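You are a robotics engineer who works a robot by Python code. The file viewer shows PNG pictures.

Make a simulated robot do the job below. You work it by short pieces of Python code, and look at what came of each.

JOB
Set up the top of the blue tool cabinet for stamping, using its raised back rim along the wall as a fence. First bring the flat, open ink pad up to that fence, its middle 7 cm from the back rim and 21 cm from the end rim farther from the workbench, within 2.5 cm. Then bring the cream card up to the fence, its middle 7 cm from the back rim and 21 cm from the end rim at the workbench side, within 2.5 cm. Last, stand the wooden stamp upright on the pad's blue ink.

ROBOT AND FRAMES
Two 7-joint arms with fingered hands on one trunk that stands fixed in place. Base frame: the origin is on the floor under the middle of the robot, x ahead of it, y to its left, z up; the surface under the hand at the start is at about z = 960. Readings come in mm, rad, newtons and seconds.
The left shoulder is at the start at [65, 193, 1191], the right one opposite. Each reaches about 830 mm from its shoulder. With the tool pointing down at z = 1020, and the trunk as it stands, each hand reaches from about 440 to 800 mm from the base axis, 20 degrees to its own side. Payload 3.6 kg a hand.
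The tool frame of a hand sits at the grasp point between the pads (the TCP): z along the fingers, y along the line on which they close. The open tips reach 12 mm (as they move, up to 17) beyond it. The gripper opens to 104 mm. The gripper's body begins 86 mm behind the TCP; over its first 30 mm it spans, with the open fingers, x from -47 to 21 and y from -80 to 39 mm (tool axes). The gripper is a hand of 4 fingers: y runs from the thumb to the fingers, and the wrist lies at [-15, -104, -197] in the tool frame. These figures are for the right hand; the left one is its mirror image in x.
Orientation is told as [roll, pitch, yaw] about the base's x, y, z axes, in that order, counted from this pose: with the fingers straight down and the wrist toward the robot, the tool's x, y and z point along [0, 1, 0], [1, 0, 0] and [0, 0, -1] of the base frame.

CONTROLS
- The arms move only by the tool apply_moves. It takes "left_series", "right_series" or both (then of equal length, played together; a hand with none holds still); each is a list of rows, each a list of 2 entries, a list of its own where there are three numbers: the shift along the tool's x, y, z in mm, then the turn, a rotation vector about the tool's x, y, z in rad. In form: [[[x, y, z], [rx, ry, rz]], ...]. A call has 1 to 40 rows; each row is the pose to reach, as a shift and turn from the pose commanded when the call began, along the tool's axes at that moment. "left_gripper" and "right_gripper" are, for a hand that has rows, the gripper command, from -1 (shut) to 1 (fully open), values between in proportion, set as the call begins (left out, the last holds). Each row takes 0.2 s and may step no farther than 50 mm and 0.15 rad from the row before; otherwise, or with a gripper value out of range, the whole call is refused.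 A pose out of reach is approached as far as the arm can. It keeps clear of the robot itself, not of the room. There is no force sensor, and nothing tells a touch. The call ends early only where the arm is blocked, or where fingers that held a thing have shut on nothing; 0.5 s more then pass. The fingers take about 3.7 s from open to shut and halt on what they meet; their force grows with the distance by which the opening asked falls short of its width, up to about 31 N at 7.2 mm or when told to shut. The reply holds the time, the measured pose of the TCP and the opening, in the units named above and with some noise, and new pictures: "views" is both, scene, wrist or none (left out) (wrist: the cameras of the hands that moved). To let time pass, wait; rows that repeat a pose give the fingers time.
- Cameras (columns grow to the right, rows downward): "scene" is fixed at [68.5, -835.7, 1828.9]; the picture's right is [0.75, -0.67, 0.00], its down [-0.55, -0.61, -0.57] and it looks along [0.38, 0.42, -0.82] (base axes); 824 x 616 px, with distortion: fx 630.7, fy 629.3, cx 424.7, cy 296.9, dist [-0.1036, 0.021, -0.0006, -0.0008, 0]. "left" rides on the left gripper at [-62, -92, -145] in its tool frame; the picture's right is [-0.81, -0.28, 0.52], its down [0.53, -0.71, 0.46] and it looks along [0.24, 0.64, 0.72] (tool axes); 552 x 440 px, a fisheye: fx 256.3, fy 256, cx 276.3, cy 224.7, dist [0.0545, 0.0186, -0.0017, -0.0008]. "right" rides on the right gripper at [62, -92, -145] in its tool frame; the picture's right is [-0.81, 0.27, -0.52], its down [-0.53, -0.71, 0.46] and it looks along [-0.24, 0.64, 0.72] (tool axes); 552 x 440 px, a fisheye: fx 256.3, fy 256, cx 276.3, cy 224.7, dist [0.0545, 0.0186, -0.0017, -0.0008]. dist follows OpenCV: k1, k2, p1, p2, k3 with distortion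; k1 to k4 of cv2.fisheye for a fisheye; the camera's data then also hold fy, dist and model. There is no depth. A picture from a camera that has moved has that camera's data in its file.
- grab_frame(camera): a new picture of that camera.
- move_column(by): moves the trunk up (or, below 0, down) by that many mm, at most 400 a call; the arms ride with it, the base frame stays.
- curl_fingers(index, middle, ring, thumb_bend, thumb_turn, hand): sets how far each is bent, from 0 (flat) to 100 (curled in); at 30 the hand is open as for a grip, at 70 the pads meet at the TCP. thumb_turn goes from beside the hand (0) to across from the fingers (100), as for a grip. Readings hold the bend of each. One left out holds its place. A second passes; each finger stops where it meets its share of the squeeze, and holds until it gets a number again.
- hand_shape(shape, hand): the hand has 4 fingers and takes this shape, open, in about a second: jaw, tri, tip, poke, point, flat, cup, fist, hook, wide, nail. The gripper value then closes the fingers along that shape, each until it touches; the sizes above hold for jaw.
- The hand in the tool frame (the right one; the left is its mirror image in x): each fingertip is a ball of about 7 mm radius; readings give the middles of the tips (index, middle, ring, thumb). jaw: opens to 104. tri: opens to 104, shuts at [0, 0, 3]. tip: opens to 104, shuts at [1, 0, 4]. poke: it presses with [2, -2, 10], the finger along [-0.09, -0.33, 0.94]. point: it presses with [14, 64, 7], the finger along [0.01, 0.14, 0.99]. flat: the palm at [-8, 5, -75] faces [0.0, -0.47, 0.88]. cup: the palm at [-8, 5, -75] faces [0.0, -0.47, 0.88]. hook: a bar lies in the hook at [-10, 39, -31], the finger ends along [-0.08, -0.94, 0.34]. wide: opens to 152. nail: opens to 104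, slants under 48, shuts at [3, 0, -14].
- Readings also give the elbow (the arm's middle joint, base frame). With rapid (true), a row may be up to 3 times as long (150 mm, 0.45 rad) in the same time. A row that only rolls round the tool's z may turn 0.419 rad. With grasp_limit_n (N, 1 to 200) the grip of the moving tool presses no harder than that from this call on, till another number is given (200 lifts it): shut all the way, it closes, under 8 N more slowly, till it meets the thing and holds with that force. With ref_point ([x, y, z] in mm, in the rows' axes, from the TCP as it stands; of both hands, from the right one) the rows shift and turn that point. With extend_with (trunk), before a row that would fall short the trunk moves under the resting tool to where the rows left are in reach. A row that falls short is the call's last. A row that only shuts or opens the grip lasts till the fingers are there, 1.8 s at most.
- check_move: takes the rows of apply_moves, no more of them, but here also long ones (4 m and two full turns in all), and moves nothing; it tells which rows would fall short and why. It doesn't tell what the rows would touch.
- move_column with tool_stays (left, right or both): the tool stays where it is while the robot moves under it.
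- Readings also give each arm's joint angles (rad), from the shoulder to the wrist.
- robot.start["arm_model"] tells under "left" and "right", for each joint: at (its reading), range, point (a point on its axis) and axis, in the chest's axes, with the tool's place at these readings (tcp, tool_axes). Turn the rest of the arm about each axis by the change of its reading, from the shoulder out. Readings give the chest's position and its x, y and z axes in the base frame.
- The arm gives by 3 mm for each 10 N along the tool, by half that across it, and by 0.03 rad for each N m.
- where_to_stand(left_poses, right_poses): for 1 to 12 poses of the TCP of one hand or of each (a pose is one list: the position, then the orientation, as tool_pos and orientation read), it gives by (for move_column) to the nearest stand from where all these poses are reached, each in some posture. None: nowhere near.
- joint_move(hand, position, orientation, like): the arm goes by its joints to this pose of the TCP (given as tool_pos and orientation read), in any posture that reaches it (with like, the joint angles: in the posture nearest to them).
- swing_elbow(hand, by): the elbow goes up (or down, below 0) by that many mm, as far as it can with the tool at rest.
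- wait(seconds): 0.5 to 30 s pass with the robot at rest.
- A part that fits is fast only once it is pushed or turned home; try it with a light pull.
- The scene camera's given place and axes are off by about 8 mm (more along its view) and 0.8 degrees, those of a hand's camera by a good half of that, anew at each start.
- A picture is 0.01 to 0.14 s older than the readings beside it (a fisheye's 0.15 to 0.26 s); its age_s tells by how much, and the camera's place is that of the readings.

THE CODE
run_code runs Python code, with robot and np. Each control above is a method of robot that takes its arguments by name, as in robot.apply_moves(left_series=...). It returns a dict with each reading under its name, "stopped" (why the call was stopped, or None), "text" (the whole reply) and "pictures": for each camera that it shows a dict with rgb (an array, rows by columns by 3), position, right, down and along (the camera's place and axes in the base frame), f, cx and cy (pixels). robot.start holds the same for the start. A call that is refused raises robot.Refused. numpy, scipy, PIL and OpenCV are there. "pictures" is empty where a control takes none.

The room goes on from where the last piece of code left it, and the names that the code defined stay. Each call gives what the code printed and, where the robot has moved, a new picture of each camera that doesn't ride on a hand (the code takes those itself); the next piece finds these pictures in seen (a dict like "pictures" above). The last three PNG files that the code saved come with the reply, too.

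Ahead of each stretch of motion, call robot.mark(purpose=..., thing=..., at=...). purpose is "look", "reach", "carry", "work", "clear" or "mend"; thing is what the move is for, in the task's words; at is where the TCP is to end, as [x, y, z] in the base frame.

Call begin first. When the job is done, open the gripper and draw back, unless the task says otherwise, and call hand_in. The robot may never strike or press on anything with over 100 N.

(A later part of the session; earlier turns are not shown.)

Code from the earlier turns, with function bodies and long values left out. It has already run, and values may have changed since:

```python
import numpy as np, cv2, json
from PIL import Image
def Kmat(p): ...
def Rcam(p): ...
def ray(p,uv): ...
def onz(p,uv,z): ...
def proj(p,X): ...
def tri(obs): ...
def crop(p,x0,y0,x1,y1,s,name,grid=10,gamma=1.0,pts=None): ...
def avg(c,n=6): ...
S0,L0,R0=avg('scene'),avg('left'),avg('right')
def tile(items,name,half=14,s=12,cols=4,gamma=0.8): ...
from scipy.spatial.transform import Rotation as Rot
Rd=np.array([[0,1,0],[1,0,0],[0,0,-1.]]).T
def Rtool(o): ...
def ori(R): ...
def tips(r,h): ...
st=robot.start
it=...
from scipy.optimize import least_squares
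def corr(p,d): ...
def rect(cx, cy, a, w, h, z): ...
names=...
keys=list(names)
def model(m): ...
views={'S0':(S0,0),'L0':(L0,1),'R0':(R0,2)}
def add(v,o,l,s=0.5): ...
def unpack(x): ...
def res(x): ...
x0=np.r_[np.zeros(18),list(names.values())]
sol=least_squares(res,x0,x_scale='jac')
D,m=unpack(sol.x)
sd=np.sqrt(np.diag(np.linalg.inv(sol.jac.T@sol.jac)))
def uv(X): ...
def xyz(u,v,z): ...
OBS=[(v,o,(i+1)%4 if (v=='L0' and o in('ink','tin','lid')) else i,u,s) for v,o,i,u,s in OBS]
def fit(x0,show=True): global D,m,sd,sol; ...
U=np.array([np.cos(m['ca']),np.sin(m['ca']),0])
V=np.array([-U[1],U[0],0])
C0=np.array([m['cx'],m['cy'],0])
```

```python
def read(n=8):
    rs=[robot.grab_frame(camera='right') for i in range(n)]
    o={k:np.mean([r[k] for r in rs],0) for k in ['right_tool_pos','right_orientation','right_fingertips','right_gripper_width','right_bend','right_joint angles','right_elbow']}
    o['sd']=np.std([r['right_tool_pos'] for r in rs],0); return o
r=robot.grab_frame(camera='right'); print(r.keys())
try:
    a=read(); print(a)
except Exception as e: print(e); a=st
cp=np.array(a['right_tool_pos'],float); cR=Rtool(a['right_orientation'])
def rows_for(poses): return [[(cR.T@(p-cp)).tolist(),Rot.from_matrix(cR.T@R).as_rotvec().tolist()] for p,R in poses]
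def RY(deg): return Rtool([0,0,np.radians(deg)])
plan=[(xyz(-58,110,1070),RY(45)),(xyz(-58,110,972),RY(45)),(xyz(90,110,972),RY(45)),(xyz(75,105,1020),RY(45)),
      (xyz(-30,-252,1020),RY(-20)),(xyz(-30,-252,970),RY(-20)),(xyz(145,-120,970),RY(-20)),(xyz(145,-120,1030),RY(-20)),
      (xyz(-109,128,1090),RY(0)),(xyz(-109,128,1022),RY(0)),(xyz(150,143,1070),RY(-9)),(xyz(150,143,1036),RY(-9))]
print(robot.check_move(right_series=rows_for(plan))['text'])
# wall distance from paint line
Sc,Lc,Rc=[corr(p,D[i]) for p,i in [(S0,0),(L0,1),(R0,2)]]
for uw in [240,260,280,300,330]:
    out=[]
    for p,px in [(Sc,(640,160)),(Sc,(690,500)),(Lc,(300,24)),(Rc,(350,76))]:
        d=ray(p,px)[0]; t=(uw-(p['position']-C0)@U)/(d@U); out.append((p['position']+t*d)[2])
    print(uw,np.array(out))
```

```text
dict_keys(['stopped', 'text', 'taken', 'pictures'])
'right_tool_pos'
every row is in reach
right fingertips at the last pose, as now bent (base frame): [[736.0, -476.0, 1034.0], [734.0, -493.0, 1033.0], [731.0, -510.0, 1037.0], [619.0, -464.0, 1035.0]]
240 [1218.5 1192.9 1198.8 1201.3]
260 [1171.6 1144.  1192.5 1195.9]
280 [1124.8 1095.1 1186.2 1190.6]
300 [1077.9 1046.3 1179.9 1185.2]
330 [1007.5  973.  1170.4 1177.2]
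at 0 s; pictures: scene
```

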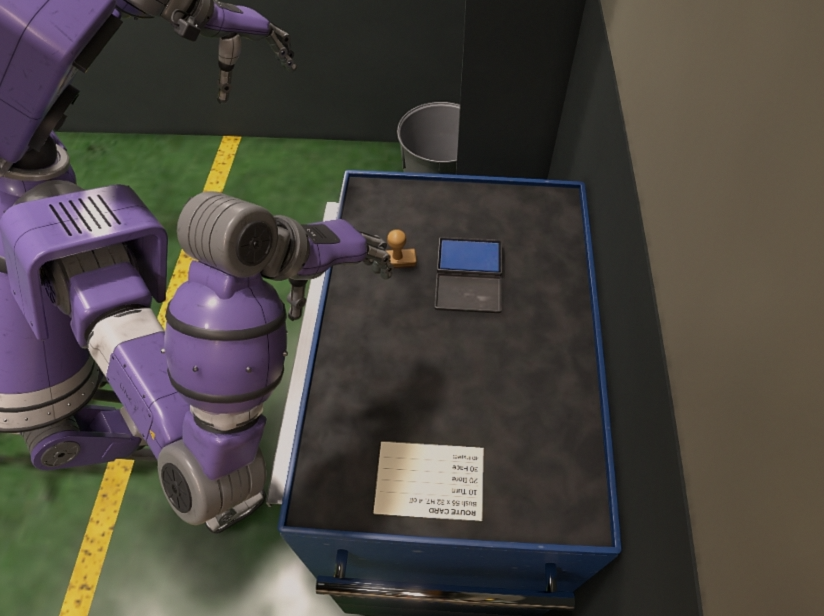

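```python
cp=np.array([293.2,-420.2,1193.0]); cR=RY(0)
LOG=[]
def show(r):
    global last
    last=r
    e=np.array(r['right_tool_pos'])-cp; eo=Rot.from_matrix(Rtool(r['right_orientation'])@cR.T).as_rotvec()
    LOG.append((cp.copy(),cR.copy(),r))
    print('t',r['time_s'],'stopped',r['stopped'],'tcp uv',uv(r['right_tool_pos']),'err',e,'mrad',eo*1000,'w',r['right_gripper_width'])
    print(' tips tool',r['right_fingertips'],'bend',r['right_bend']); print(' tips uv',np.round(uv(tips(r,'right')),1).tolist()); print(' q',r['right_joint angles'],'elbow',r['right_elbow'])
def go(poses,**kw):
    global cp,cR
    r=robot.apply_moves(right_series=rows_for(poses),**kw)
    cp,cR=poses[-1][0].copy(),poses[-1][1].copy()
    show(r)
    if r['stopped']: print(r['text'])
    return r
from scipy.special import comb
def path(ctrl,R1=None,n=10,rot=(0,1)):
    # Bezier from the present commanded pose through control points, eased by arc length
    pts=np.array([cp]+list(ctrl)); k=len(pts)-1; t=np.linspace(0,1,400)
    B=sum(comb(k,i)*(t**i*(1-t)**(k-i))[:,None]*pts[i] for i in range(k+1))
    s=np.r_[0,np.cumsum(np.linalg.norm(np.diff(B,axis=0),axis=1))]+t*1e-6; s/=s[-1]
    R1=cR if R1 is None else R1; w=Rot.from_matrix(cR.T@R1).as_rotvec(); out=[]
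    for j in range(1,n+1):
        x=j/n; e=0.25*x+0.75*(3*x*x-2*x**3); f=np.clip((e-rot[0])/(rot[1]-rot[0]),0,1)
        out.append((np.array([np.interp(e,s,B[:,i]) for i in range(3)]),cR@Rot.from_rotvec(w*f).as_matrix()))
    return out
robot.mark(purpose='reach',thing='ink pad',at=xyz(-60,110,972).tolist())
r=robot.hand_shape(shape='tri',hand='right'); show(r)
r=go(path([xyz(-75,80,1160),xyz(-60,110,1070)],RY(47),n=10))
S1,L1,R1=avg('scene',4),avg('left',4),avg('right',4)
crop(R1,0,0,552,440,2,'a.png',grid=20); crop(L1,330,60,552,300,4,'b.png')
```

```text
t 0.9 stopped None tcp uv [-159.3  -92.6 1193. ] err [0. 0. 0.] mrad [1. 0. 2.] w 102.1
 tips tool [[7.3, 58.5, 3.2], [-9.6, 59.6, 4.3], [-24.5, -7.2, -49.6], [-0.3, -58.3, 1.8]] bend [31.0, 30.0, 92.0, 30.0, 97.0]
 tips uv [[-123.3, -46.0, 1189.8], [-110.5, -57.1, 1188.7], [-147.0, -115.0, 1242.6], [-200.3, -134.1, 1191.2]]
 q [0.075, 1.325, 1.435, 2.15, 1.682, -1.967, 0.363] elbow [51.5, -502.4, 1145.7]
t 3.4 stopped None tcp uv [ -60.5  110.1 1070.2] err [-0.3  0.4  0.2] mrad [1.3 2.9 2.7] w 102.4
 tips tool [[7.3, 58.5, 3.2], [-9.6, 59.6, 4.3], [-25.6, -7.5, -55.0], [-0.1, -60.8, 1.7]] bend [31.0, 30.0, 95.0, 30.0, 97.0]
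 tips uv [[-70.1, 168.2, 1067.0], [-53.2, 170.0, 1065.8], [-34.5, 103.6, 1125.1], [-58.1, 49.3, 1068.6]]
 q [-0.442, 1.859, 0.976, 1.609, 2.117, -1.08, -0.63] elbow [165.5, -485.2, 1248.5]
at 3 s; pictures: scene, a.png, b.png
```

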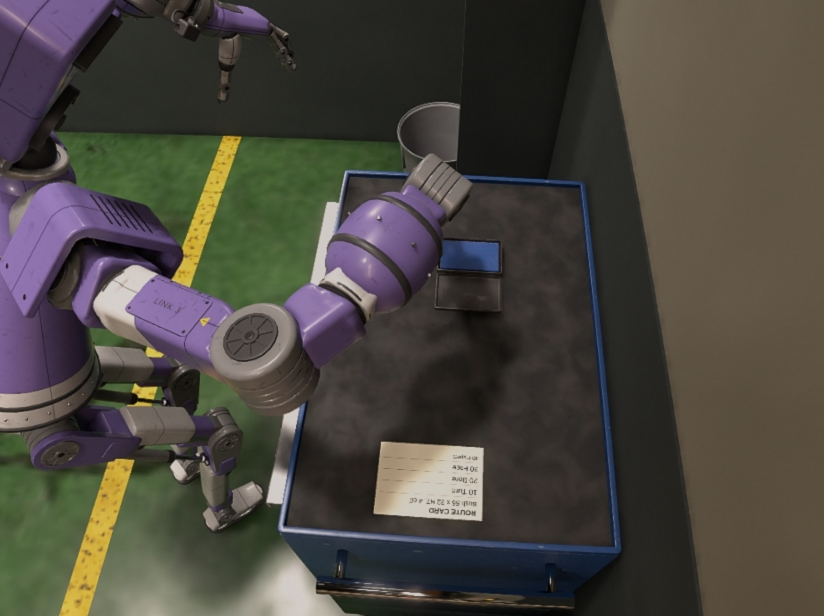

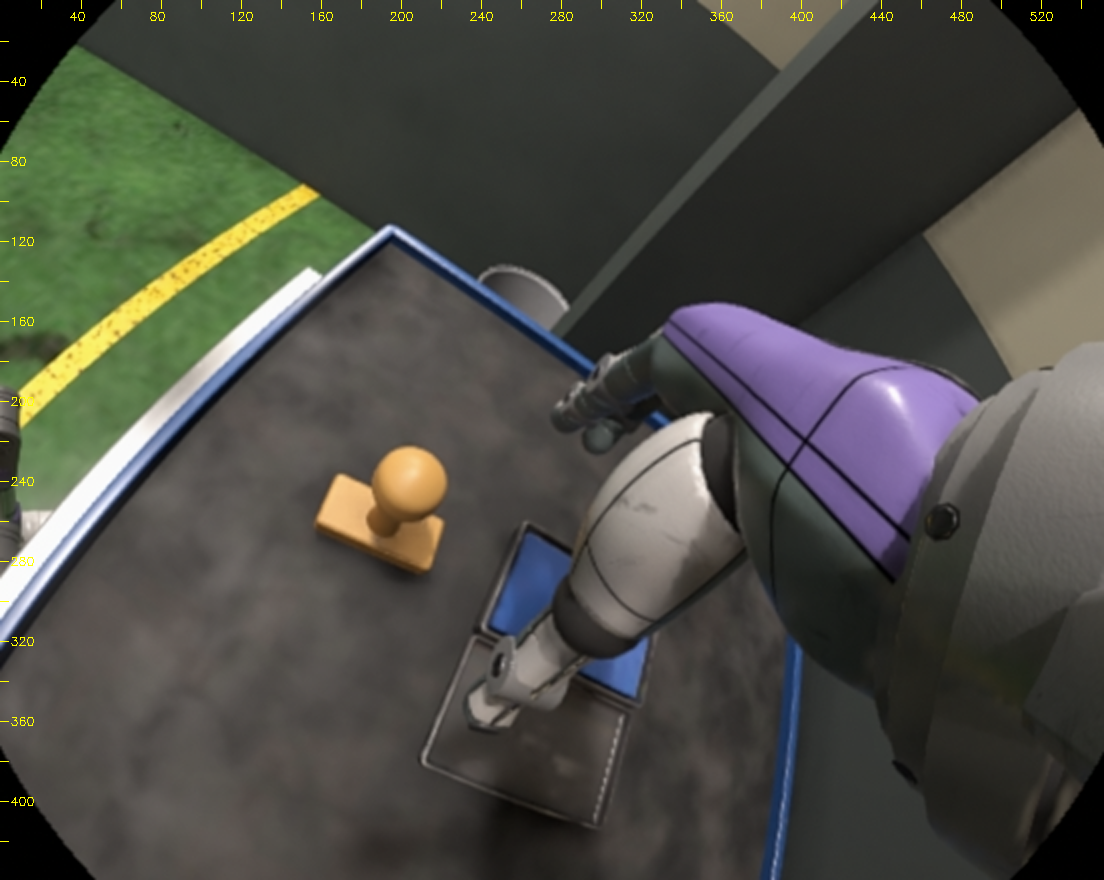

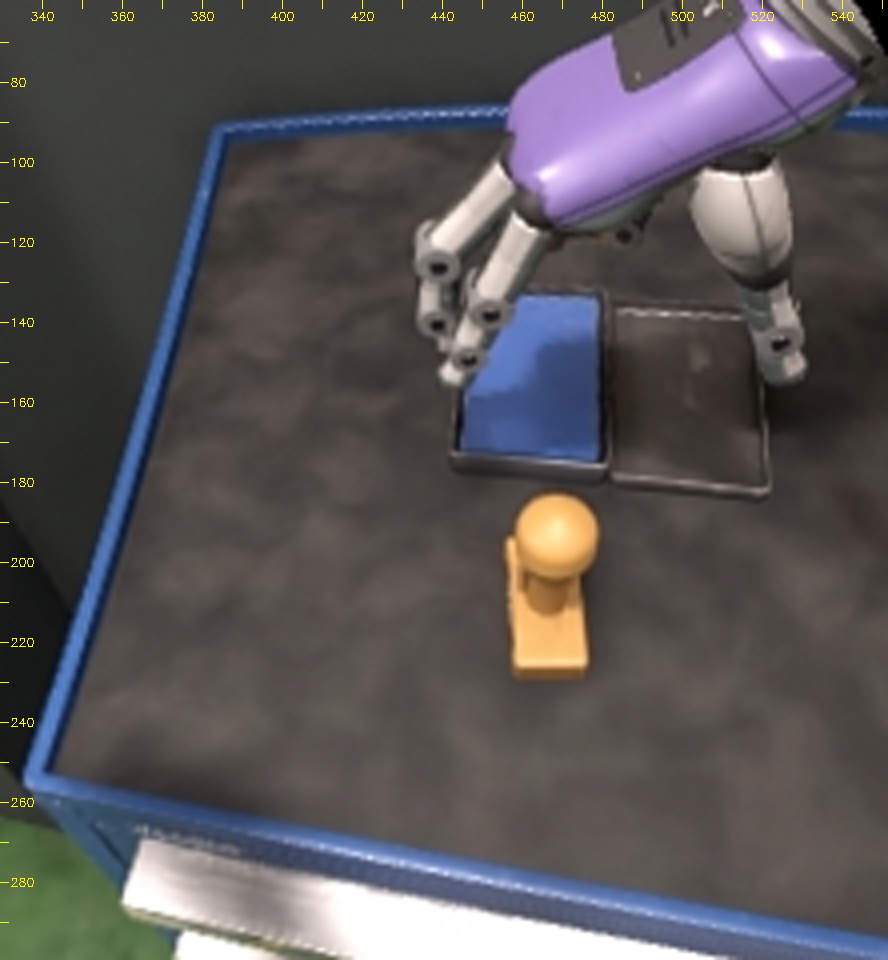

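```python
M=model(m); Rc=corr(R1,D[2])
pts=np.vstack([proj(Rc,M[k]) for k in ['ink','tin','lid','st','ball']])
for k in ['ink','tin','lid','st','ball','rim','in']: print(k,proj(Rc,M[k]).round(1).tolist())
crop(R1,200,250,340,420,7,'a.png',gamma=.7,pts=pts)
crop(R1,145,210,245,300,10,'b.png',gamma=.8,pts=pts)
tile([(R1,proj(Rc,M['rim'][0])[0]),(R1,proj(Rc,M['in'][0])[0])]+[(L1,u) for u in proj(corr(L1,D[1]),tips(last,'right'))],'c.png',cols=3)
print({k:R1[k] for k in ['position','along']}, L1['position'],L0['position'])
```

```text
ink [[265.0, 265.3], [328.5, 304.4], [317.5, 351.0], [244.8, 313.6]]
tin [[263.6, 260.9], [331.8, 303.3], [320.1, 354.8], [240.8, 314.4]]
lid [[236.7, 317.9], [315.2, 357.4], [299.2, 416.3], [209.0, 382.0]]
st [[168.7, 235.3], [223.0, 260.3], [215.0, 285.4], [157.0, 260.2]]
ball [[205.1, 241.3]]
rim [[197.9, 113.9], [400.6, 265.7], [309.3, 684.7], [-122.2, 595.2]]
in [[197.6, 120.7], [396.1, 267.9], [303.8, 679.7], [-113.2, 592.9]]
{'position': array([ 399.5, -371.5, 1215.1]), 'along': array([ 0.6,  0.3, -0.7])} [ 324.1 -126.7 1386.7] [ 324.2 -126.9 1386.7]
at 3 s; pictures: a.png, b.png, c.png
```

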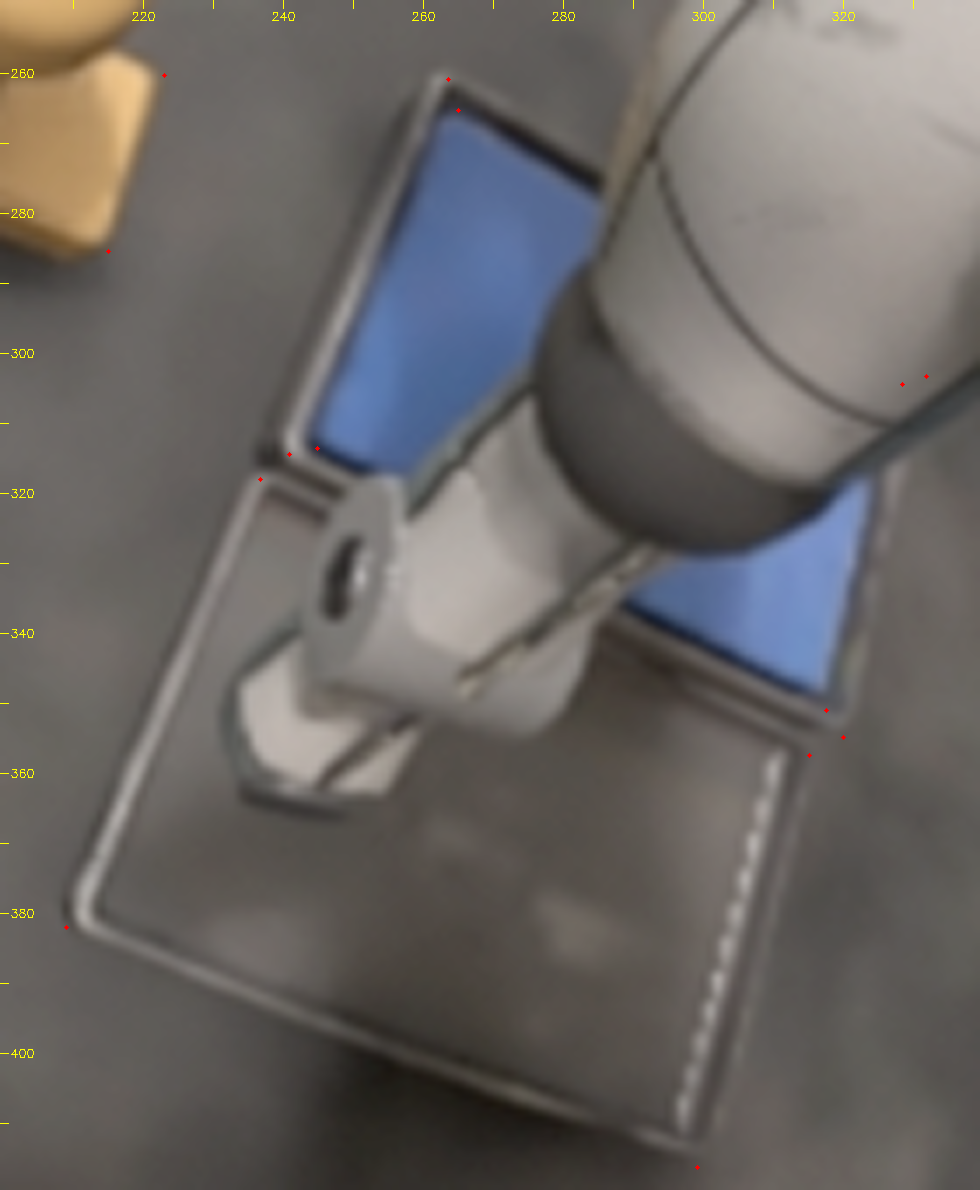

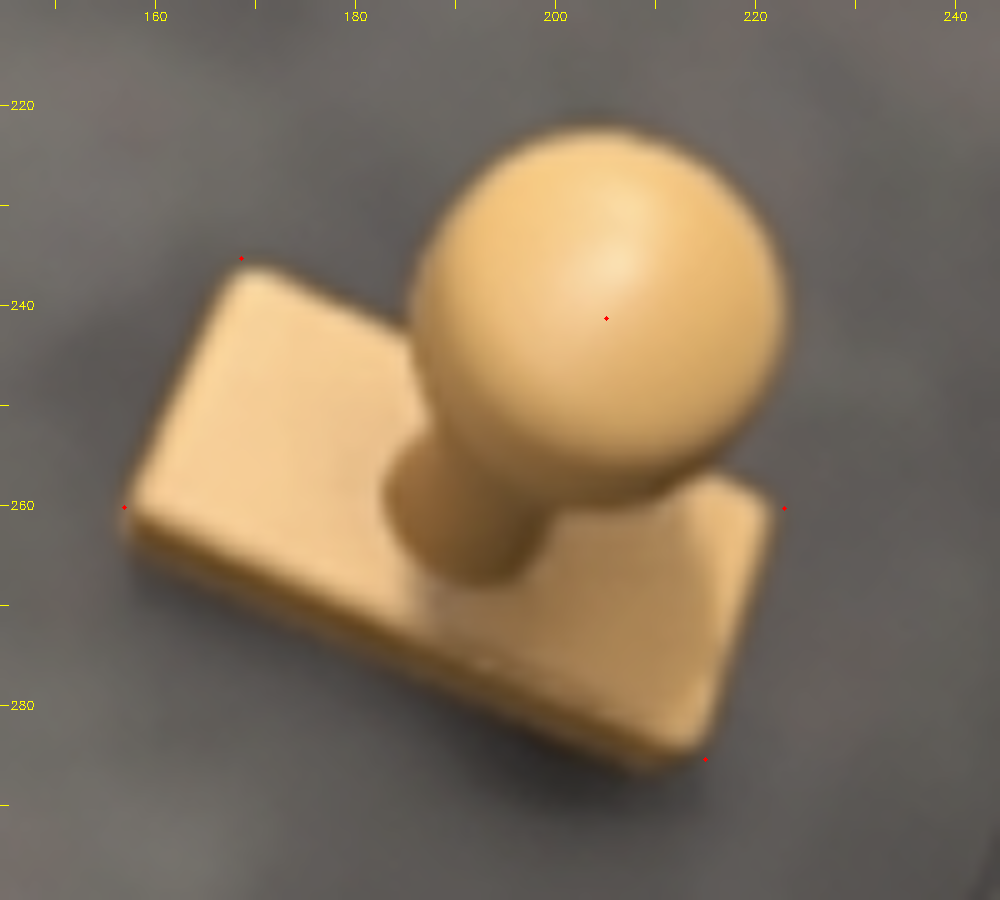

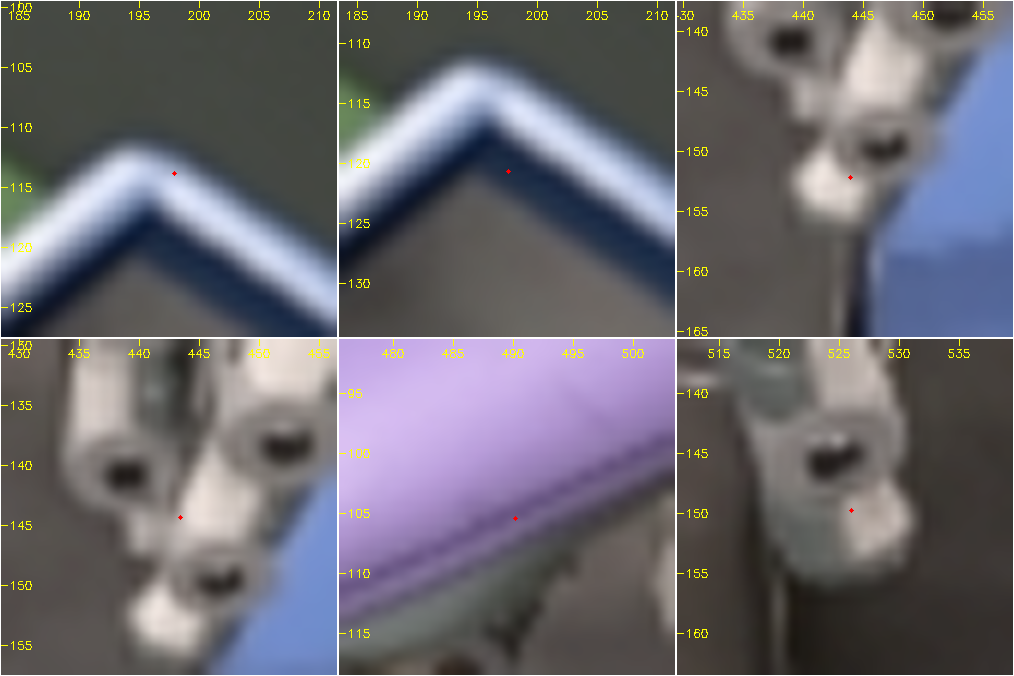

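```python
views['R1']=(R1,2)
add('R1','ink',[(264,265),None,(317,349.3),(244,312.3)],.6)
add('R1','tin',[(262.5,260.3),None,(319.5,353.5),(240.5,313.7)],.8)
add('R1','lid',[(236.6,317.6),(314,356.3),(299,413.8),(210,381)],.8)
add('R1','st',[(168.2,235.5),(222,259.3),(214,285),(157.3,260.3)],.8)
add('R1','ball',[(204.4,240.8)],.6)
add('R1','rim',[(195,113.8)],.8); add('R1','in',[(194.5,120.7)],.8)
fit(sol.x)
for k,v in model(m).items(): print(k,uv(v).round(1).tolist())
```

```text
60.44850389587636 203
[[ 7.9 -8.   5.6]
 [-0.1  3.   4.2]
 [ 2.3  0.9  1.4]] [[-0.4 -0.4 -0.5]
 [-0.7 -0.1  0.2]
 [-0.4  0.2  0.2]]
cx 470.3±1.3; cy -468.2±1.2; ca -0.783±0.003; cw 451.7±2.3; ch 672.6±2.8; zr 966.4±2.2; z0 959.4±1.9; rw 11.7±1.6; kx 271.1±1.3; ky -626.0±1.5; ka -0.782±0.004; kw 149.6±0.9; kh 106.2±0.7; px 581.3±1.2; py -377.9±1.0; pa -0.782±0.004; pw 100.0±0.7; ph 62.9±0.6; pz 972.2±1.8; ow 107.5±0.7; oh 69.8±0.6; oz 973.4±1.8; ld 72.6±0.6; lz 965.4±1.8; sx 484.4±0.9; sy -299.4±0.8; sa -0.617±0.010; sw 61.5±0.7; sh 29.7±0.6; sz 974.5±1.8; bz 1022.4±1.6
('R1', 'rim', 0) [ 1.8 -0.2]
('R1', 'in', 0) [ 1.9 -0.2]
rim [[-227.2, 334.4, 966.4], [224.5, 335.8, 966.4], [226.7, -336.7, 966.4], [-225.0, -338.2, 966.4]]
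in [[-221.3, 328.6, 959.4], [218.7, 330.0, 959.4], [220.8, -330.9, 959.4], [-219.2, -332.4, 959.4]]
card [[-104.4, -200.9, 959.9], [45.2, -200.3, 959.9], [45.6, -306.5, 959.9], [-104.0, -307.1, 959.9]]
ink [[-35.7, 172.3, 972.2], [64.2, 172.7, 972.2], [64.5, 109.9, 972.2], [-35.5, 109.5, 972.2]]
tin [[-39.5, 175.8, 973.4], [68.0, 176.2, 973.4], [68.3, 106.4, 973.4], [-39.2, 106.0, 973.4]]
lid [[-39.2, 103.2, 965.4], [68.3, 103.6, 965.4], [68.5, 33.8, 965.4], [-39.0, 33.4, 965.4]]
st [[-142.5, 137.5, 974.5], [-81.9, 147.8, 974.5], [-76.9, 118.6, 974.5], [-137.6, 108.3, 974.5]]
ball [[-109.7, 128.0, 1022.4]]
tl [[-279.3, 281.4, 1237.7], [-290.4, 293.8, 1235.9], [-302.1, 306.8, 1239.9], [-366.6, 202.7, 1237.9]]
tr [[-123.3, -47.3, 1189.8], [-110.6, -58.3, 1189.0], [-97.5, -70.2, 1193.2], [-200.3, -134.1, 1191.2]]
at 3 s; pictures: none, as the robot has not moved
```

```python
Rp=Rtool([0,np.radians(-2.0),np.radians(48.5)])
T=np.array(last['right_fingertips']); tgt=xyz(-58.5,107.5,972.6)
print(uv(tgt+T@Rp.T))
assert (T@Rp.T)[3,2]<(T@Rp.T)[1,2]
robot.mark(purpose='reach',thing='ink pad',at=tgt.tolist())
r=go(path([xyz(-58.5,107.5,1040),tgt],Rp,n=7,rot=(0,.6)))
L2,R2=avg('left',4),avg('right',4)
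crop(R2,100,140,400,440,4,'a.png',grid=10,gamma=.7); crop(L2,400,100,552,260,6,'b.png',gamma=.8)
```

```text
[[ -69.4  165.5  971.4]
 [ -52.6  167.7  970.4]
 [ -32.4   99.7 1027.3]
 [ -54.7   46.9  968.8]]
t 5.3 stopped None tcp uv [-59.3 106.2 973.6] err [-1.5 -0.4  1. ] mrad [-4.2 -0.3  1.4] w 102.4
 tips tool [[7.3, 58.5, 3.2], [-9.6, 59.6, 4.3], [-25.6, -7.5, -55.0], [-0.1, -60.8, 1.7]] bend [31.0, 30.0, 95.0, 30.0, 97.0]
 tips uv [[-70.3, 164.2, 972.3], [-53.5, 166.4, 971.2], [-33.4, 98.5, 1028.4], [-55.4, 45.6, 970.0]]
 q [-0.62, 1.822, 0.894, 1.639, 2.155, -0.833, -0.808] elbow [162.0, -489.9, 1219.2]
at 5 s; pictures: scene, a.png, b.png
```

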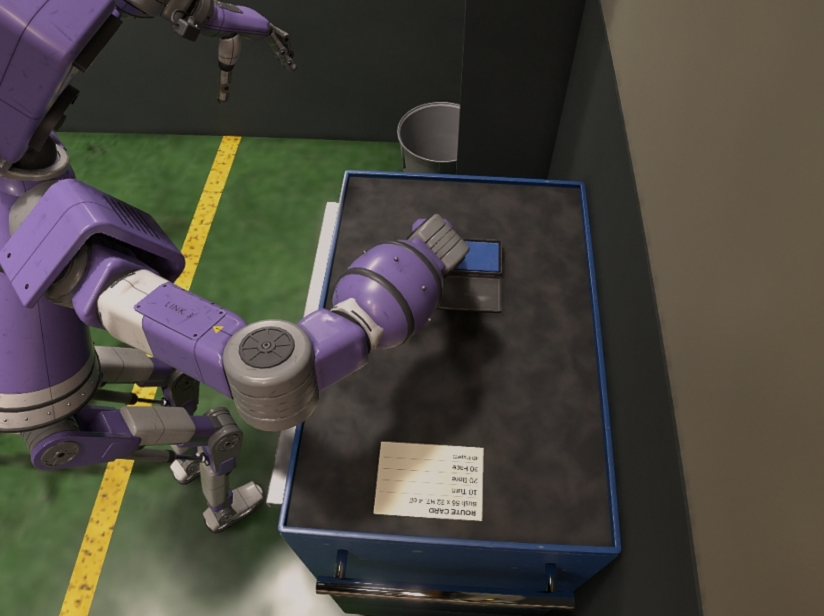

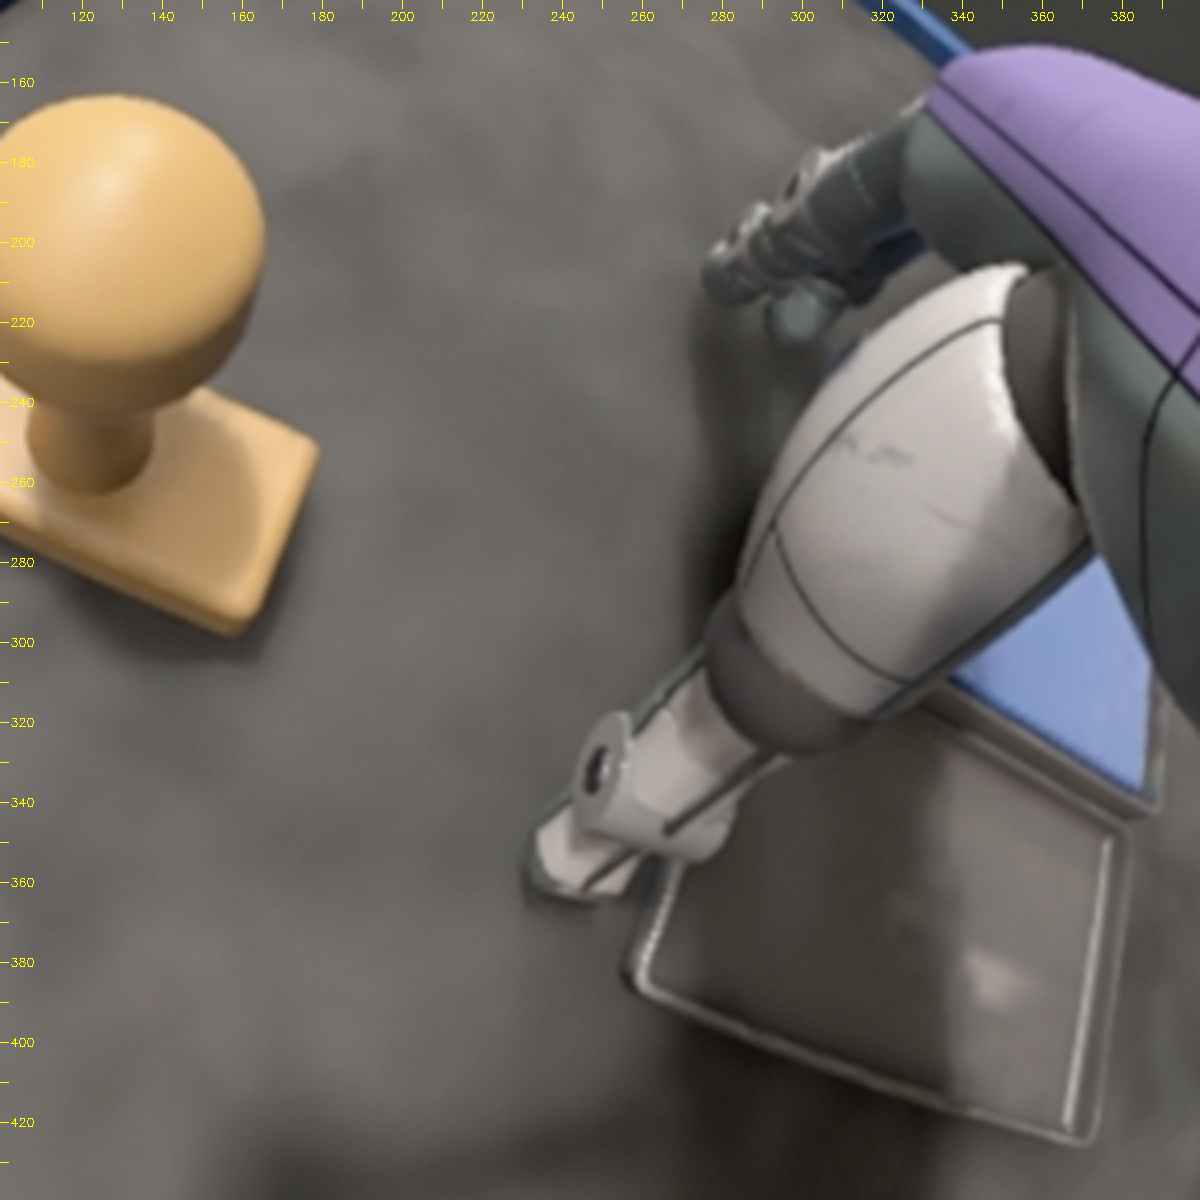

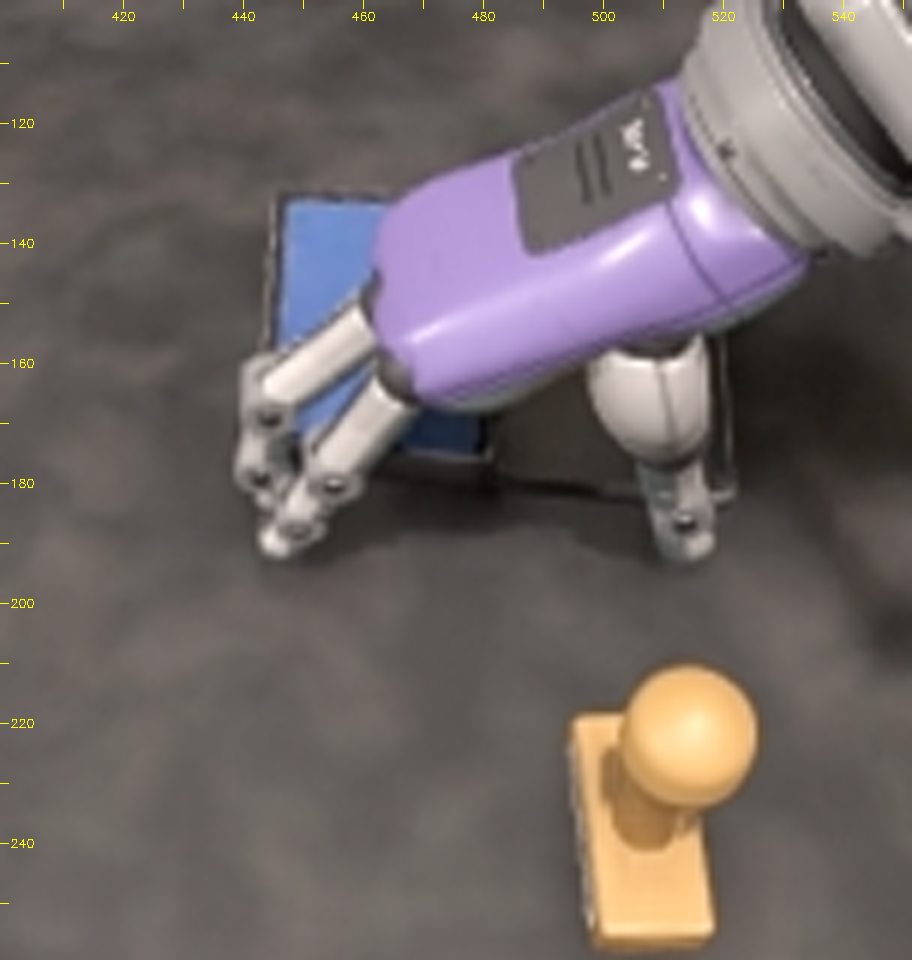

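```python
Lc,Rc=corr(L2,D[1]),corr(R2,D[2])
print('old ball would be at',proj(Rc,model(m)['ball']),proj(Lc,model(m)['ball']))
X,e=tri([(Lc,(514.3,222)),(Rc,(126,203))]); print(uv(X),e)
print(uv(onz(Lc,[(498.5,255.5),(494.8,219),(518.3,254.7)],974.5)), uv(onz(Rc,[(179.5,250.5),(162,295)],974.5)))
L2b,R2b=avg('left',2),avg('right',2)
crop(R2b,0,0,552,440,2,'a.png',grid=20,gamma=.8); crop(L2b,0,0,552,440,2,'b.png',grid=20,gamma=.8)
print(last['text'])
```

```text
old ball would be at [[260.9 163.8]] [[468.4 193. ]]
[-146.6   58.5 1019.6] [array([-0.1, -0.1]), array([-0.3,  0.1])]
[[-181.2   69.6  974.5]
 [-121.3   80.   974.5]
 [-174.8   39.5  974.5]] [[-119.1   78.2  974.5]
 [-113.3   49.8  974.5]]
time_s: 5.3
left_tool_pos: [414.9, -65.5, 1240.2]
left_orientation: [0.0, 0.0, -0.001]
left_gripper_width: 103.4
left_shape: jaw
left_bend: [30.0, 30.0, 30.0, 30.0, 97.0]
left_fingertips: [[-5.5, 58.0, 2.4], [11.1, 58.9, 4.2], [28.6, 59.8, 0.2], [0.6, -59.4, 2.2]]
left_joint angles: [2.419, 0.147, -1.131, 1.775, -1.756, 2.005, -1.611]
left_elbow: [348.8, 212.2, 1323.6]
right_tool_pos: [504.5, -350.5, 973.6]
right_orientation: [-0.003, -0.032, 0.848]
right_gripper_width: 102.4
right_shape: tri
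right_bend: [31.0, 30.0, 95.0, 30.0, 97.0]
right_fingertips: [[7.3, 58.5, 3.2], [-9.6, 59.6, 4.3], [-25.6, -7.5, -55.0], [-0.1, -60.8, 1.7]]
right_joint angles: [-0.62, 1.822, 0.894, 1.639, 2.155, -0.833, -0.808]
right_elbow: [162.0, -489.9, 1219.2]
right joints allow a turn about the tool's z of: [3.491, -2.443]
trunk travel left (down, up): [-423.0, 113.0]
chest position: [47.2, 0.1, 1199.3]
chest axes: [[0.8975, 0.0, -0.441], [0.0, 1.0, 0.0], [0.441, 0.0, 0.8975]]
at 5 s; pictures: a.png, b.png
```

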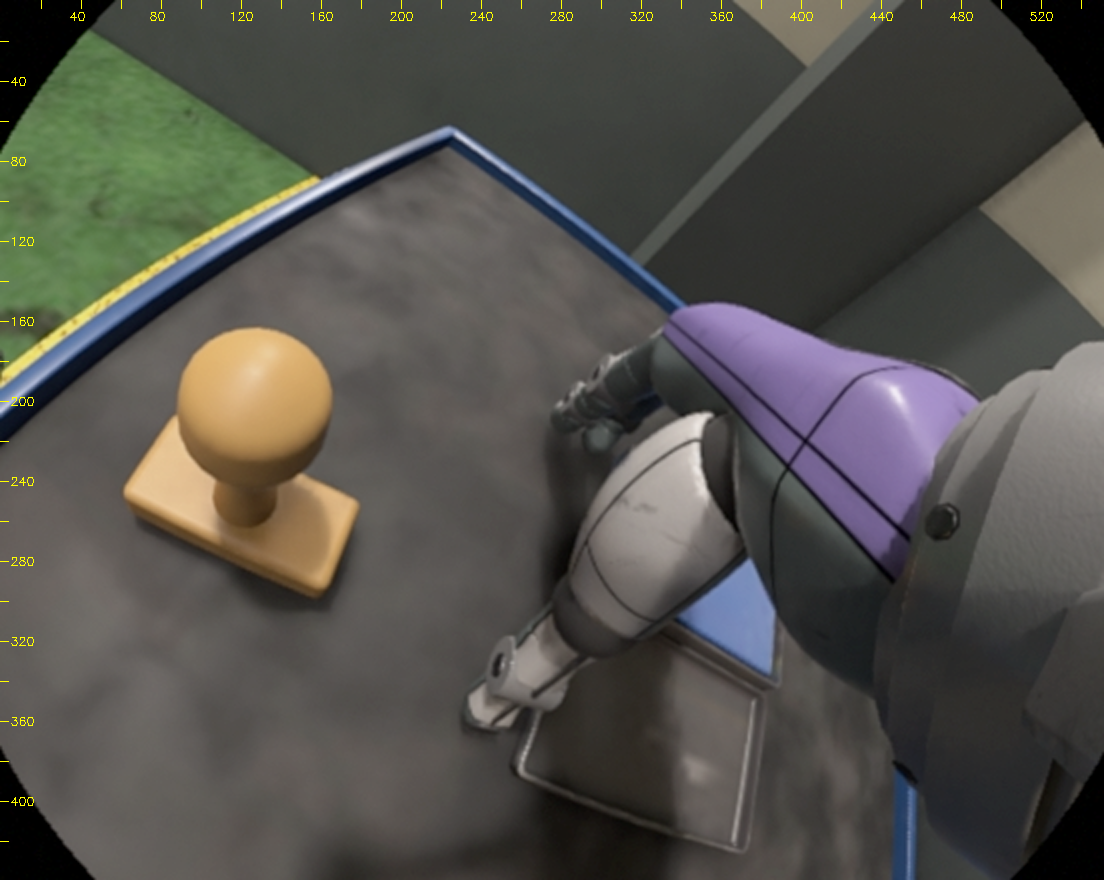

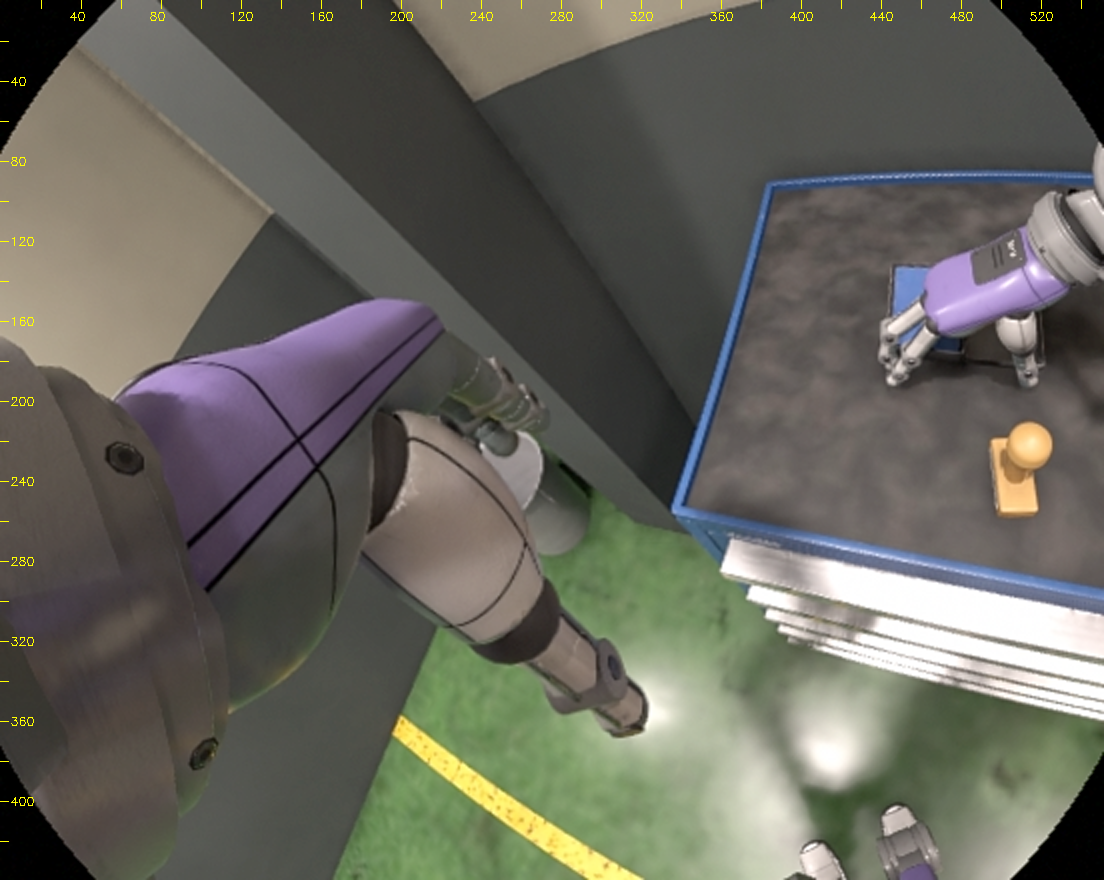

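```python
robot.mark(purpose='work',thing='ink pad',at=xyz(85,110.5,972.8).tolist())
r=go(path([xyz(-15,108.5,972.8)],n=6))
L3,R3=avg('left',4),avg('right',4)
crop(R3,180,140,440,440,4,'a.png',grid=10,gamma=.7); crop(L3,400,80,552,260,6,'b.png',gamma=.8)
```

```text
t 6.9 stopped None tcp uv [-16.7 108.2 973.1] err [-1.4  1.   0.3] mrad [-6.3  0.2  2.4] w 102.4
 tips tool [[7.3, 58.5, 3.2], [-9.6, 59.6, 4.3], [-25.6, -7.5, -55.0], [-0.1, -60.8, 1.7]] bend [31.0, 30.0, 95.0, 30.0, 97.0]
 tips uv [[-27.7, 166.2, 971.6], [-10.9, 168.4, 970.6], [9.2, 100.7, 1028.0], [-12.7, 47.6, 969.6]]
 q [-0.71, 1.922, 0.935, 1.407, 2.314, -0.885, -0.988] elbow [187.7, -479.1, 1225.3]
at 7 s; pictures: scene, a.png, b.png
```

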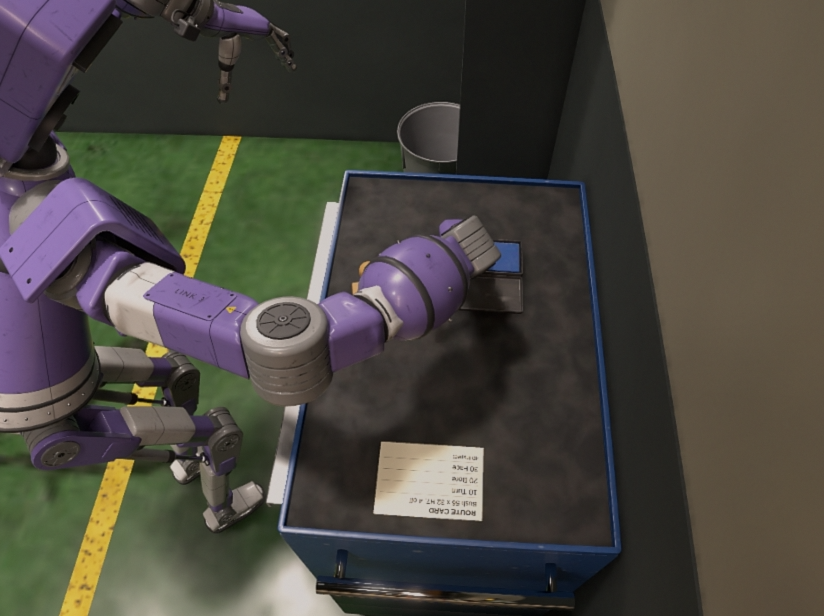

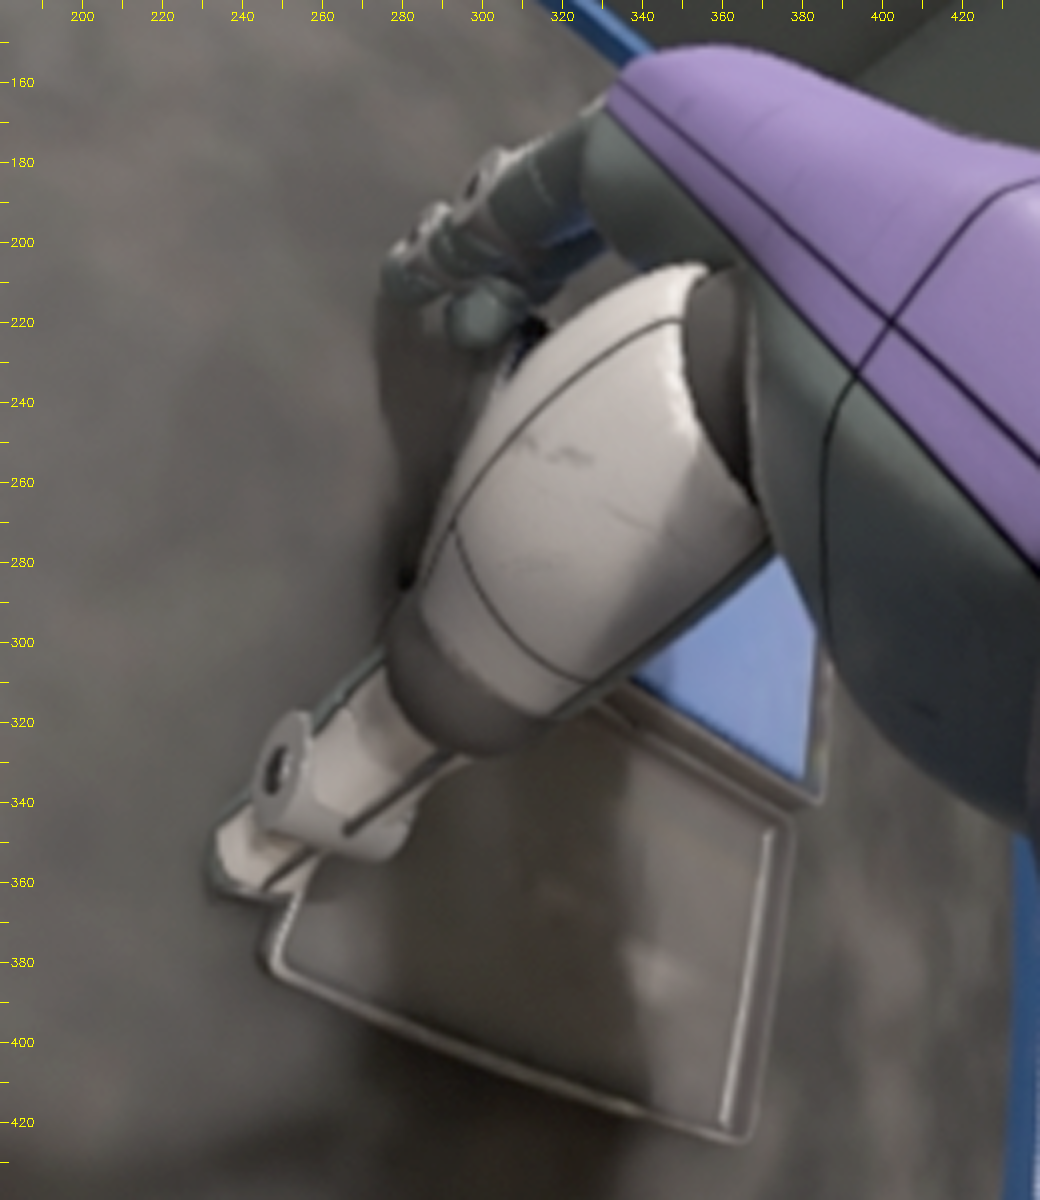

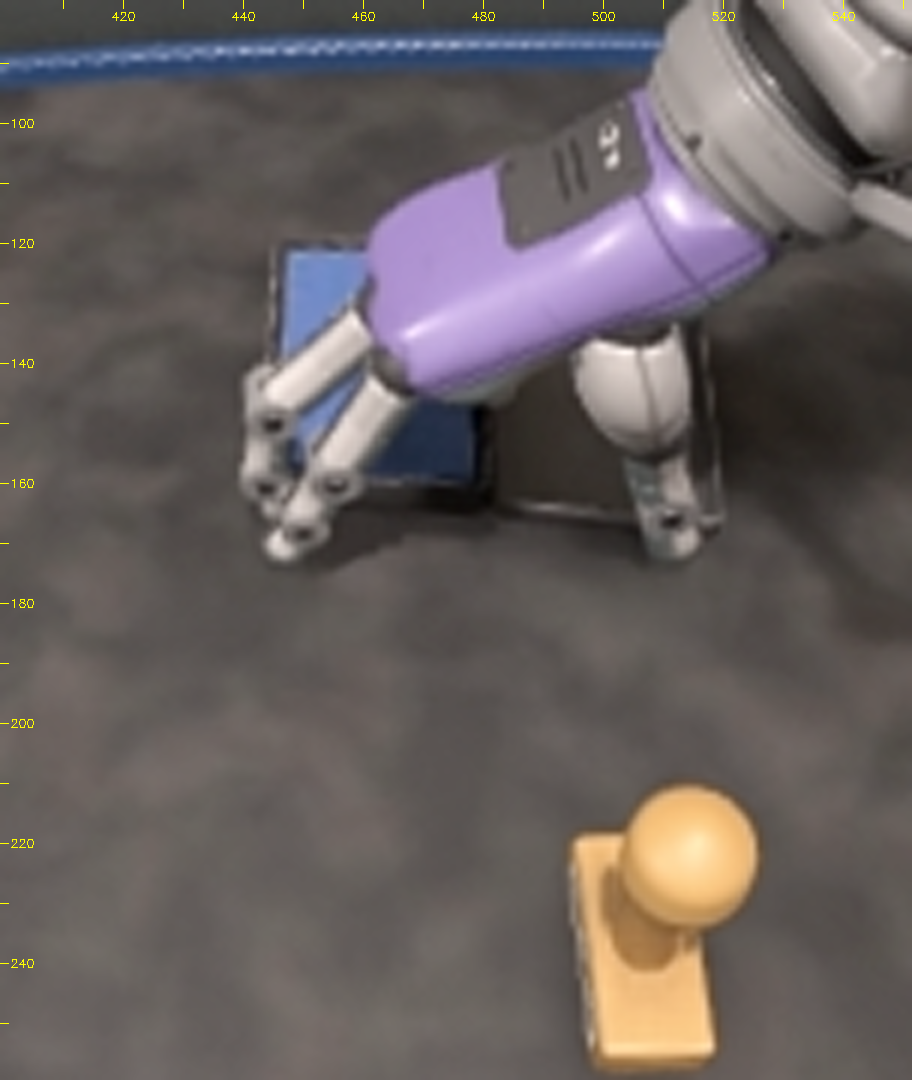

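```python
Rc=corr(R3,D[2]); Lc=corr(L3,D[1])
print('lid',uv(onz(Rc,[(248,382.5),(366.5,426),(378,344.5)],m['lz'])),'ink',uv(onz(Rc,[(380.3,335.5)],m['pz'])))
print('before',uv(onz(corr(R2,D[2]),[(258.3,386),(372.5,426.5),(382.5,347.5)],m['lz'])))
print('L ink',uv(onz(Lc,[(447.3,121)],m['pz'])),uv(onz(Lc,[(519.5,167)],m['lz'])))
print(robot.check_move(right_series=rows_for(path([xyz(87,110.5,972.8)],n=10)))['text'])
```

```text
lid [[ -2.2  34.  965.4]
 [107.1  34.2 965.4]
 [106.9 105.9 965.4]] ink [[100.6 110.9 972.2]]
before [[-37.1  32.5 965.4]
 [ 72.5  32.8 965.4]
 [ 71.8 103.3 965.4]]
L ink [[ 98.9 174.1 972.2]] [[ -5.9  35.2 965.4]]
every row is in reach
right fingertips at the last pose, as now bent (base frame): [[642.0, -402.0, 973.0], [656.0, -412.0, 972.0], [623.0, -474.0, 1028.0], [570.0, -495.0, 970.0]]
at 7 s; pictures: scene
```

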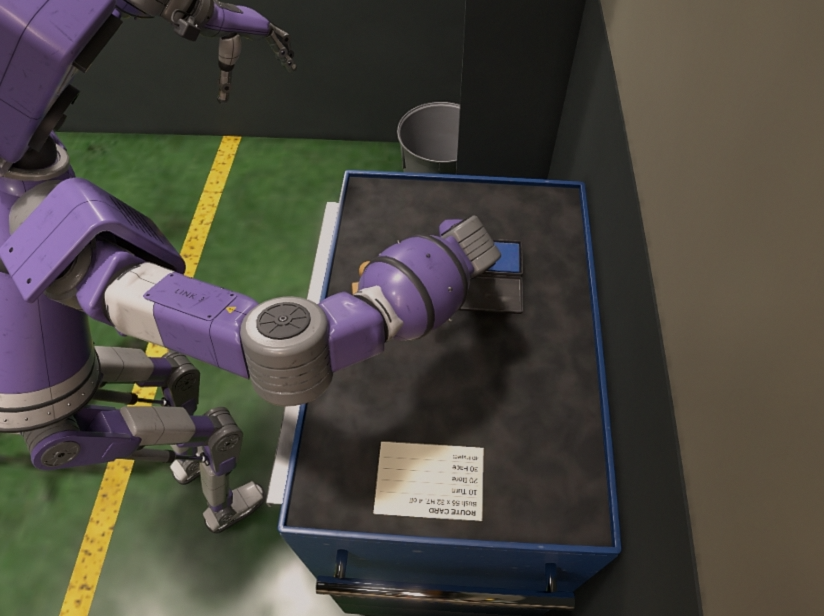

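```python
robot.mark(purpose='work',thing='ink pad',at=xyz(87.5,110,972.8).tolist())
r=go(path([xyz(87.5,110,972.8)],n=10))
S4,L4,R4=avg('scene',4),avg('left',4),avg('right',4)
crop(R4,180,140,440,440,4,'a.png',grid=10,gamma=.7); crop(L4,370,60,552,180,6,'b.png',gamma=.8); crop(S4,490,220,610,330,8,'c.png',gamma=.7)
```

```text
t 9.2 stopped None tcp uv [ 87.  109.9 972.5] err [-0.4  0.3 -0.3] mrad [-0.8  2.   1.5] w 102.4
 tips tool [[7.3, 58.5, 3.2], [-9.6, 59.6, 4.3], [-25.6, -7.5, -55.0], [-0.1, -60.8, 1.7]] bend [31.0, 30.0, 95.0, 30.0, 97.0]
 tips uv [[76.1, 167.9, 971.2], [92.9, 170.1, 970.2], [113.2, 102.2, 1027.2], [91.0, 49.3, 968.8]]
 q [-1.045, 2.313, 1.105, 0.452, 2.644, -1.272, -1.414] elbow [295.5, -407.1, 1196.0]
at 9 s; pictures: scene, a.png, b.png, c.png
```

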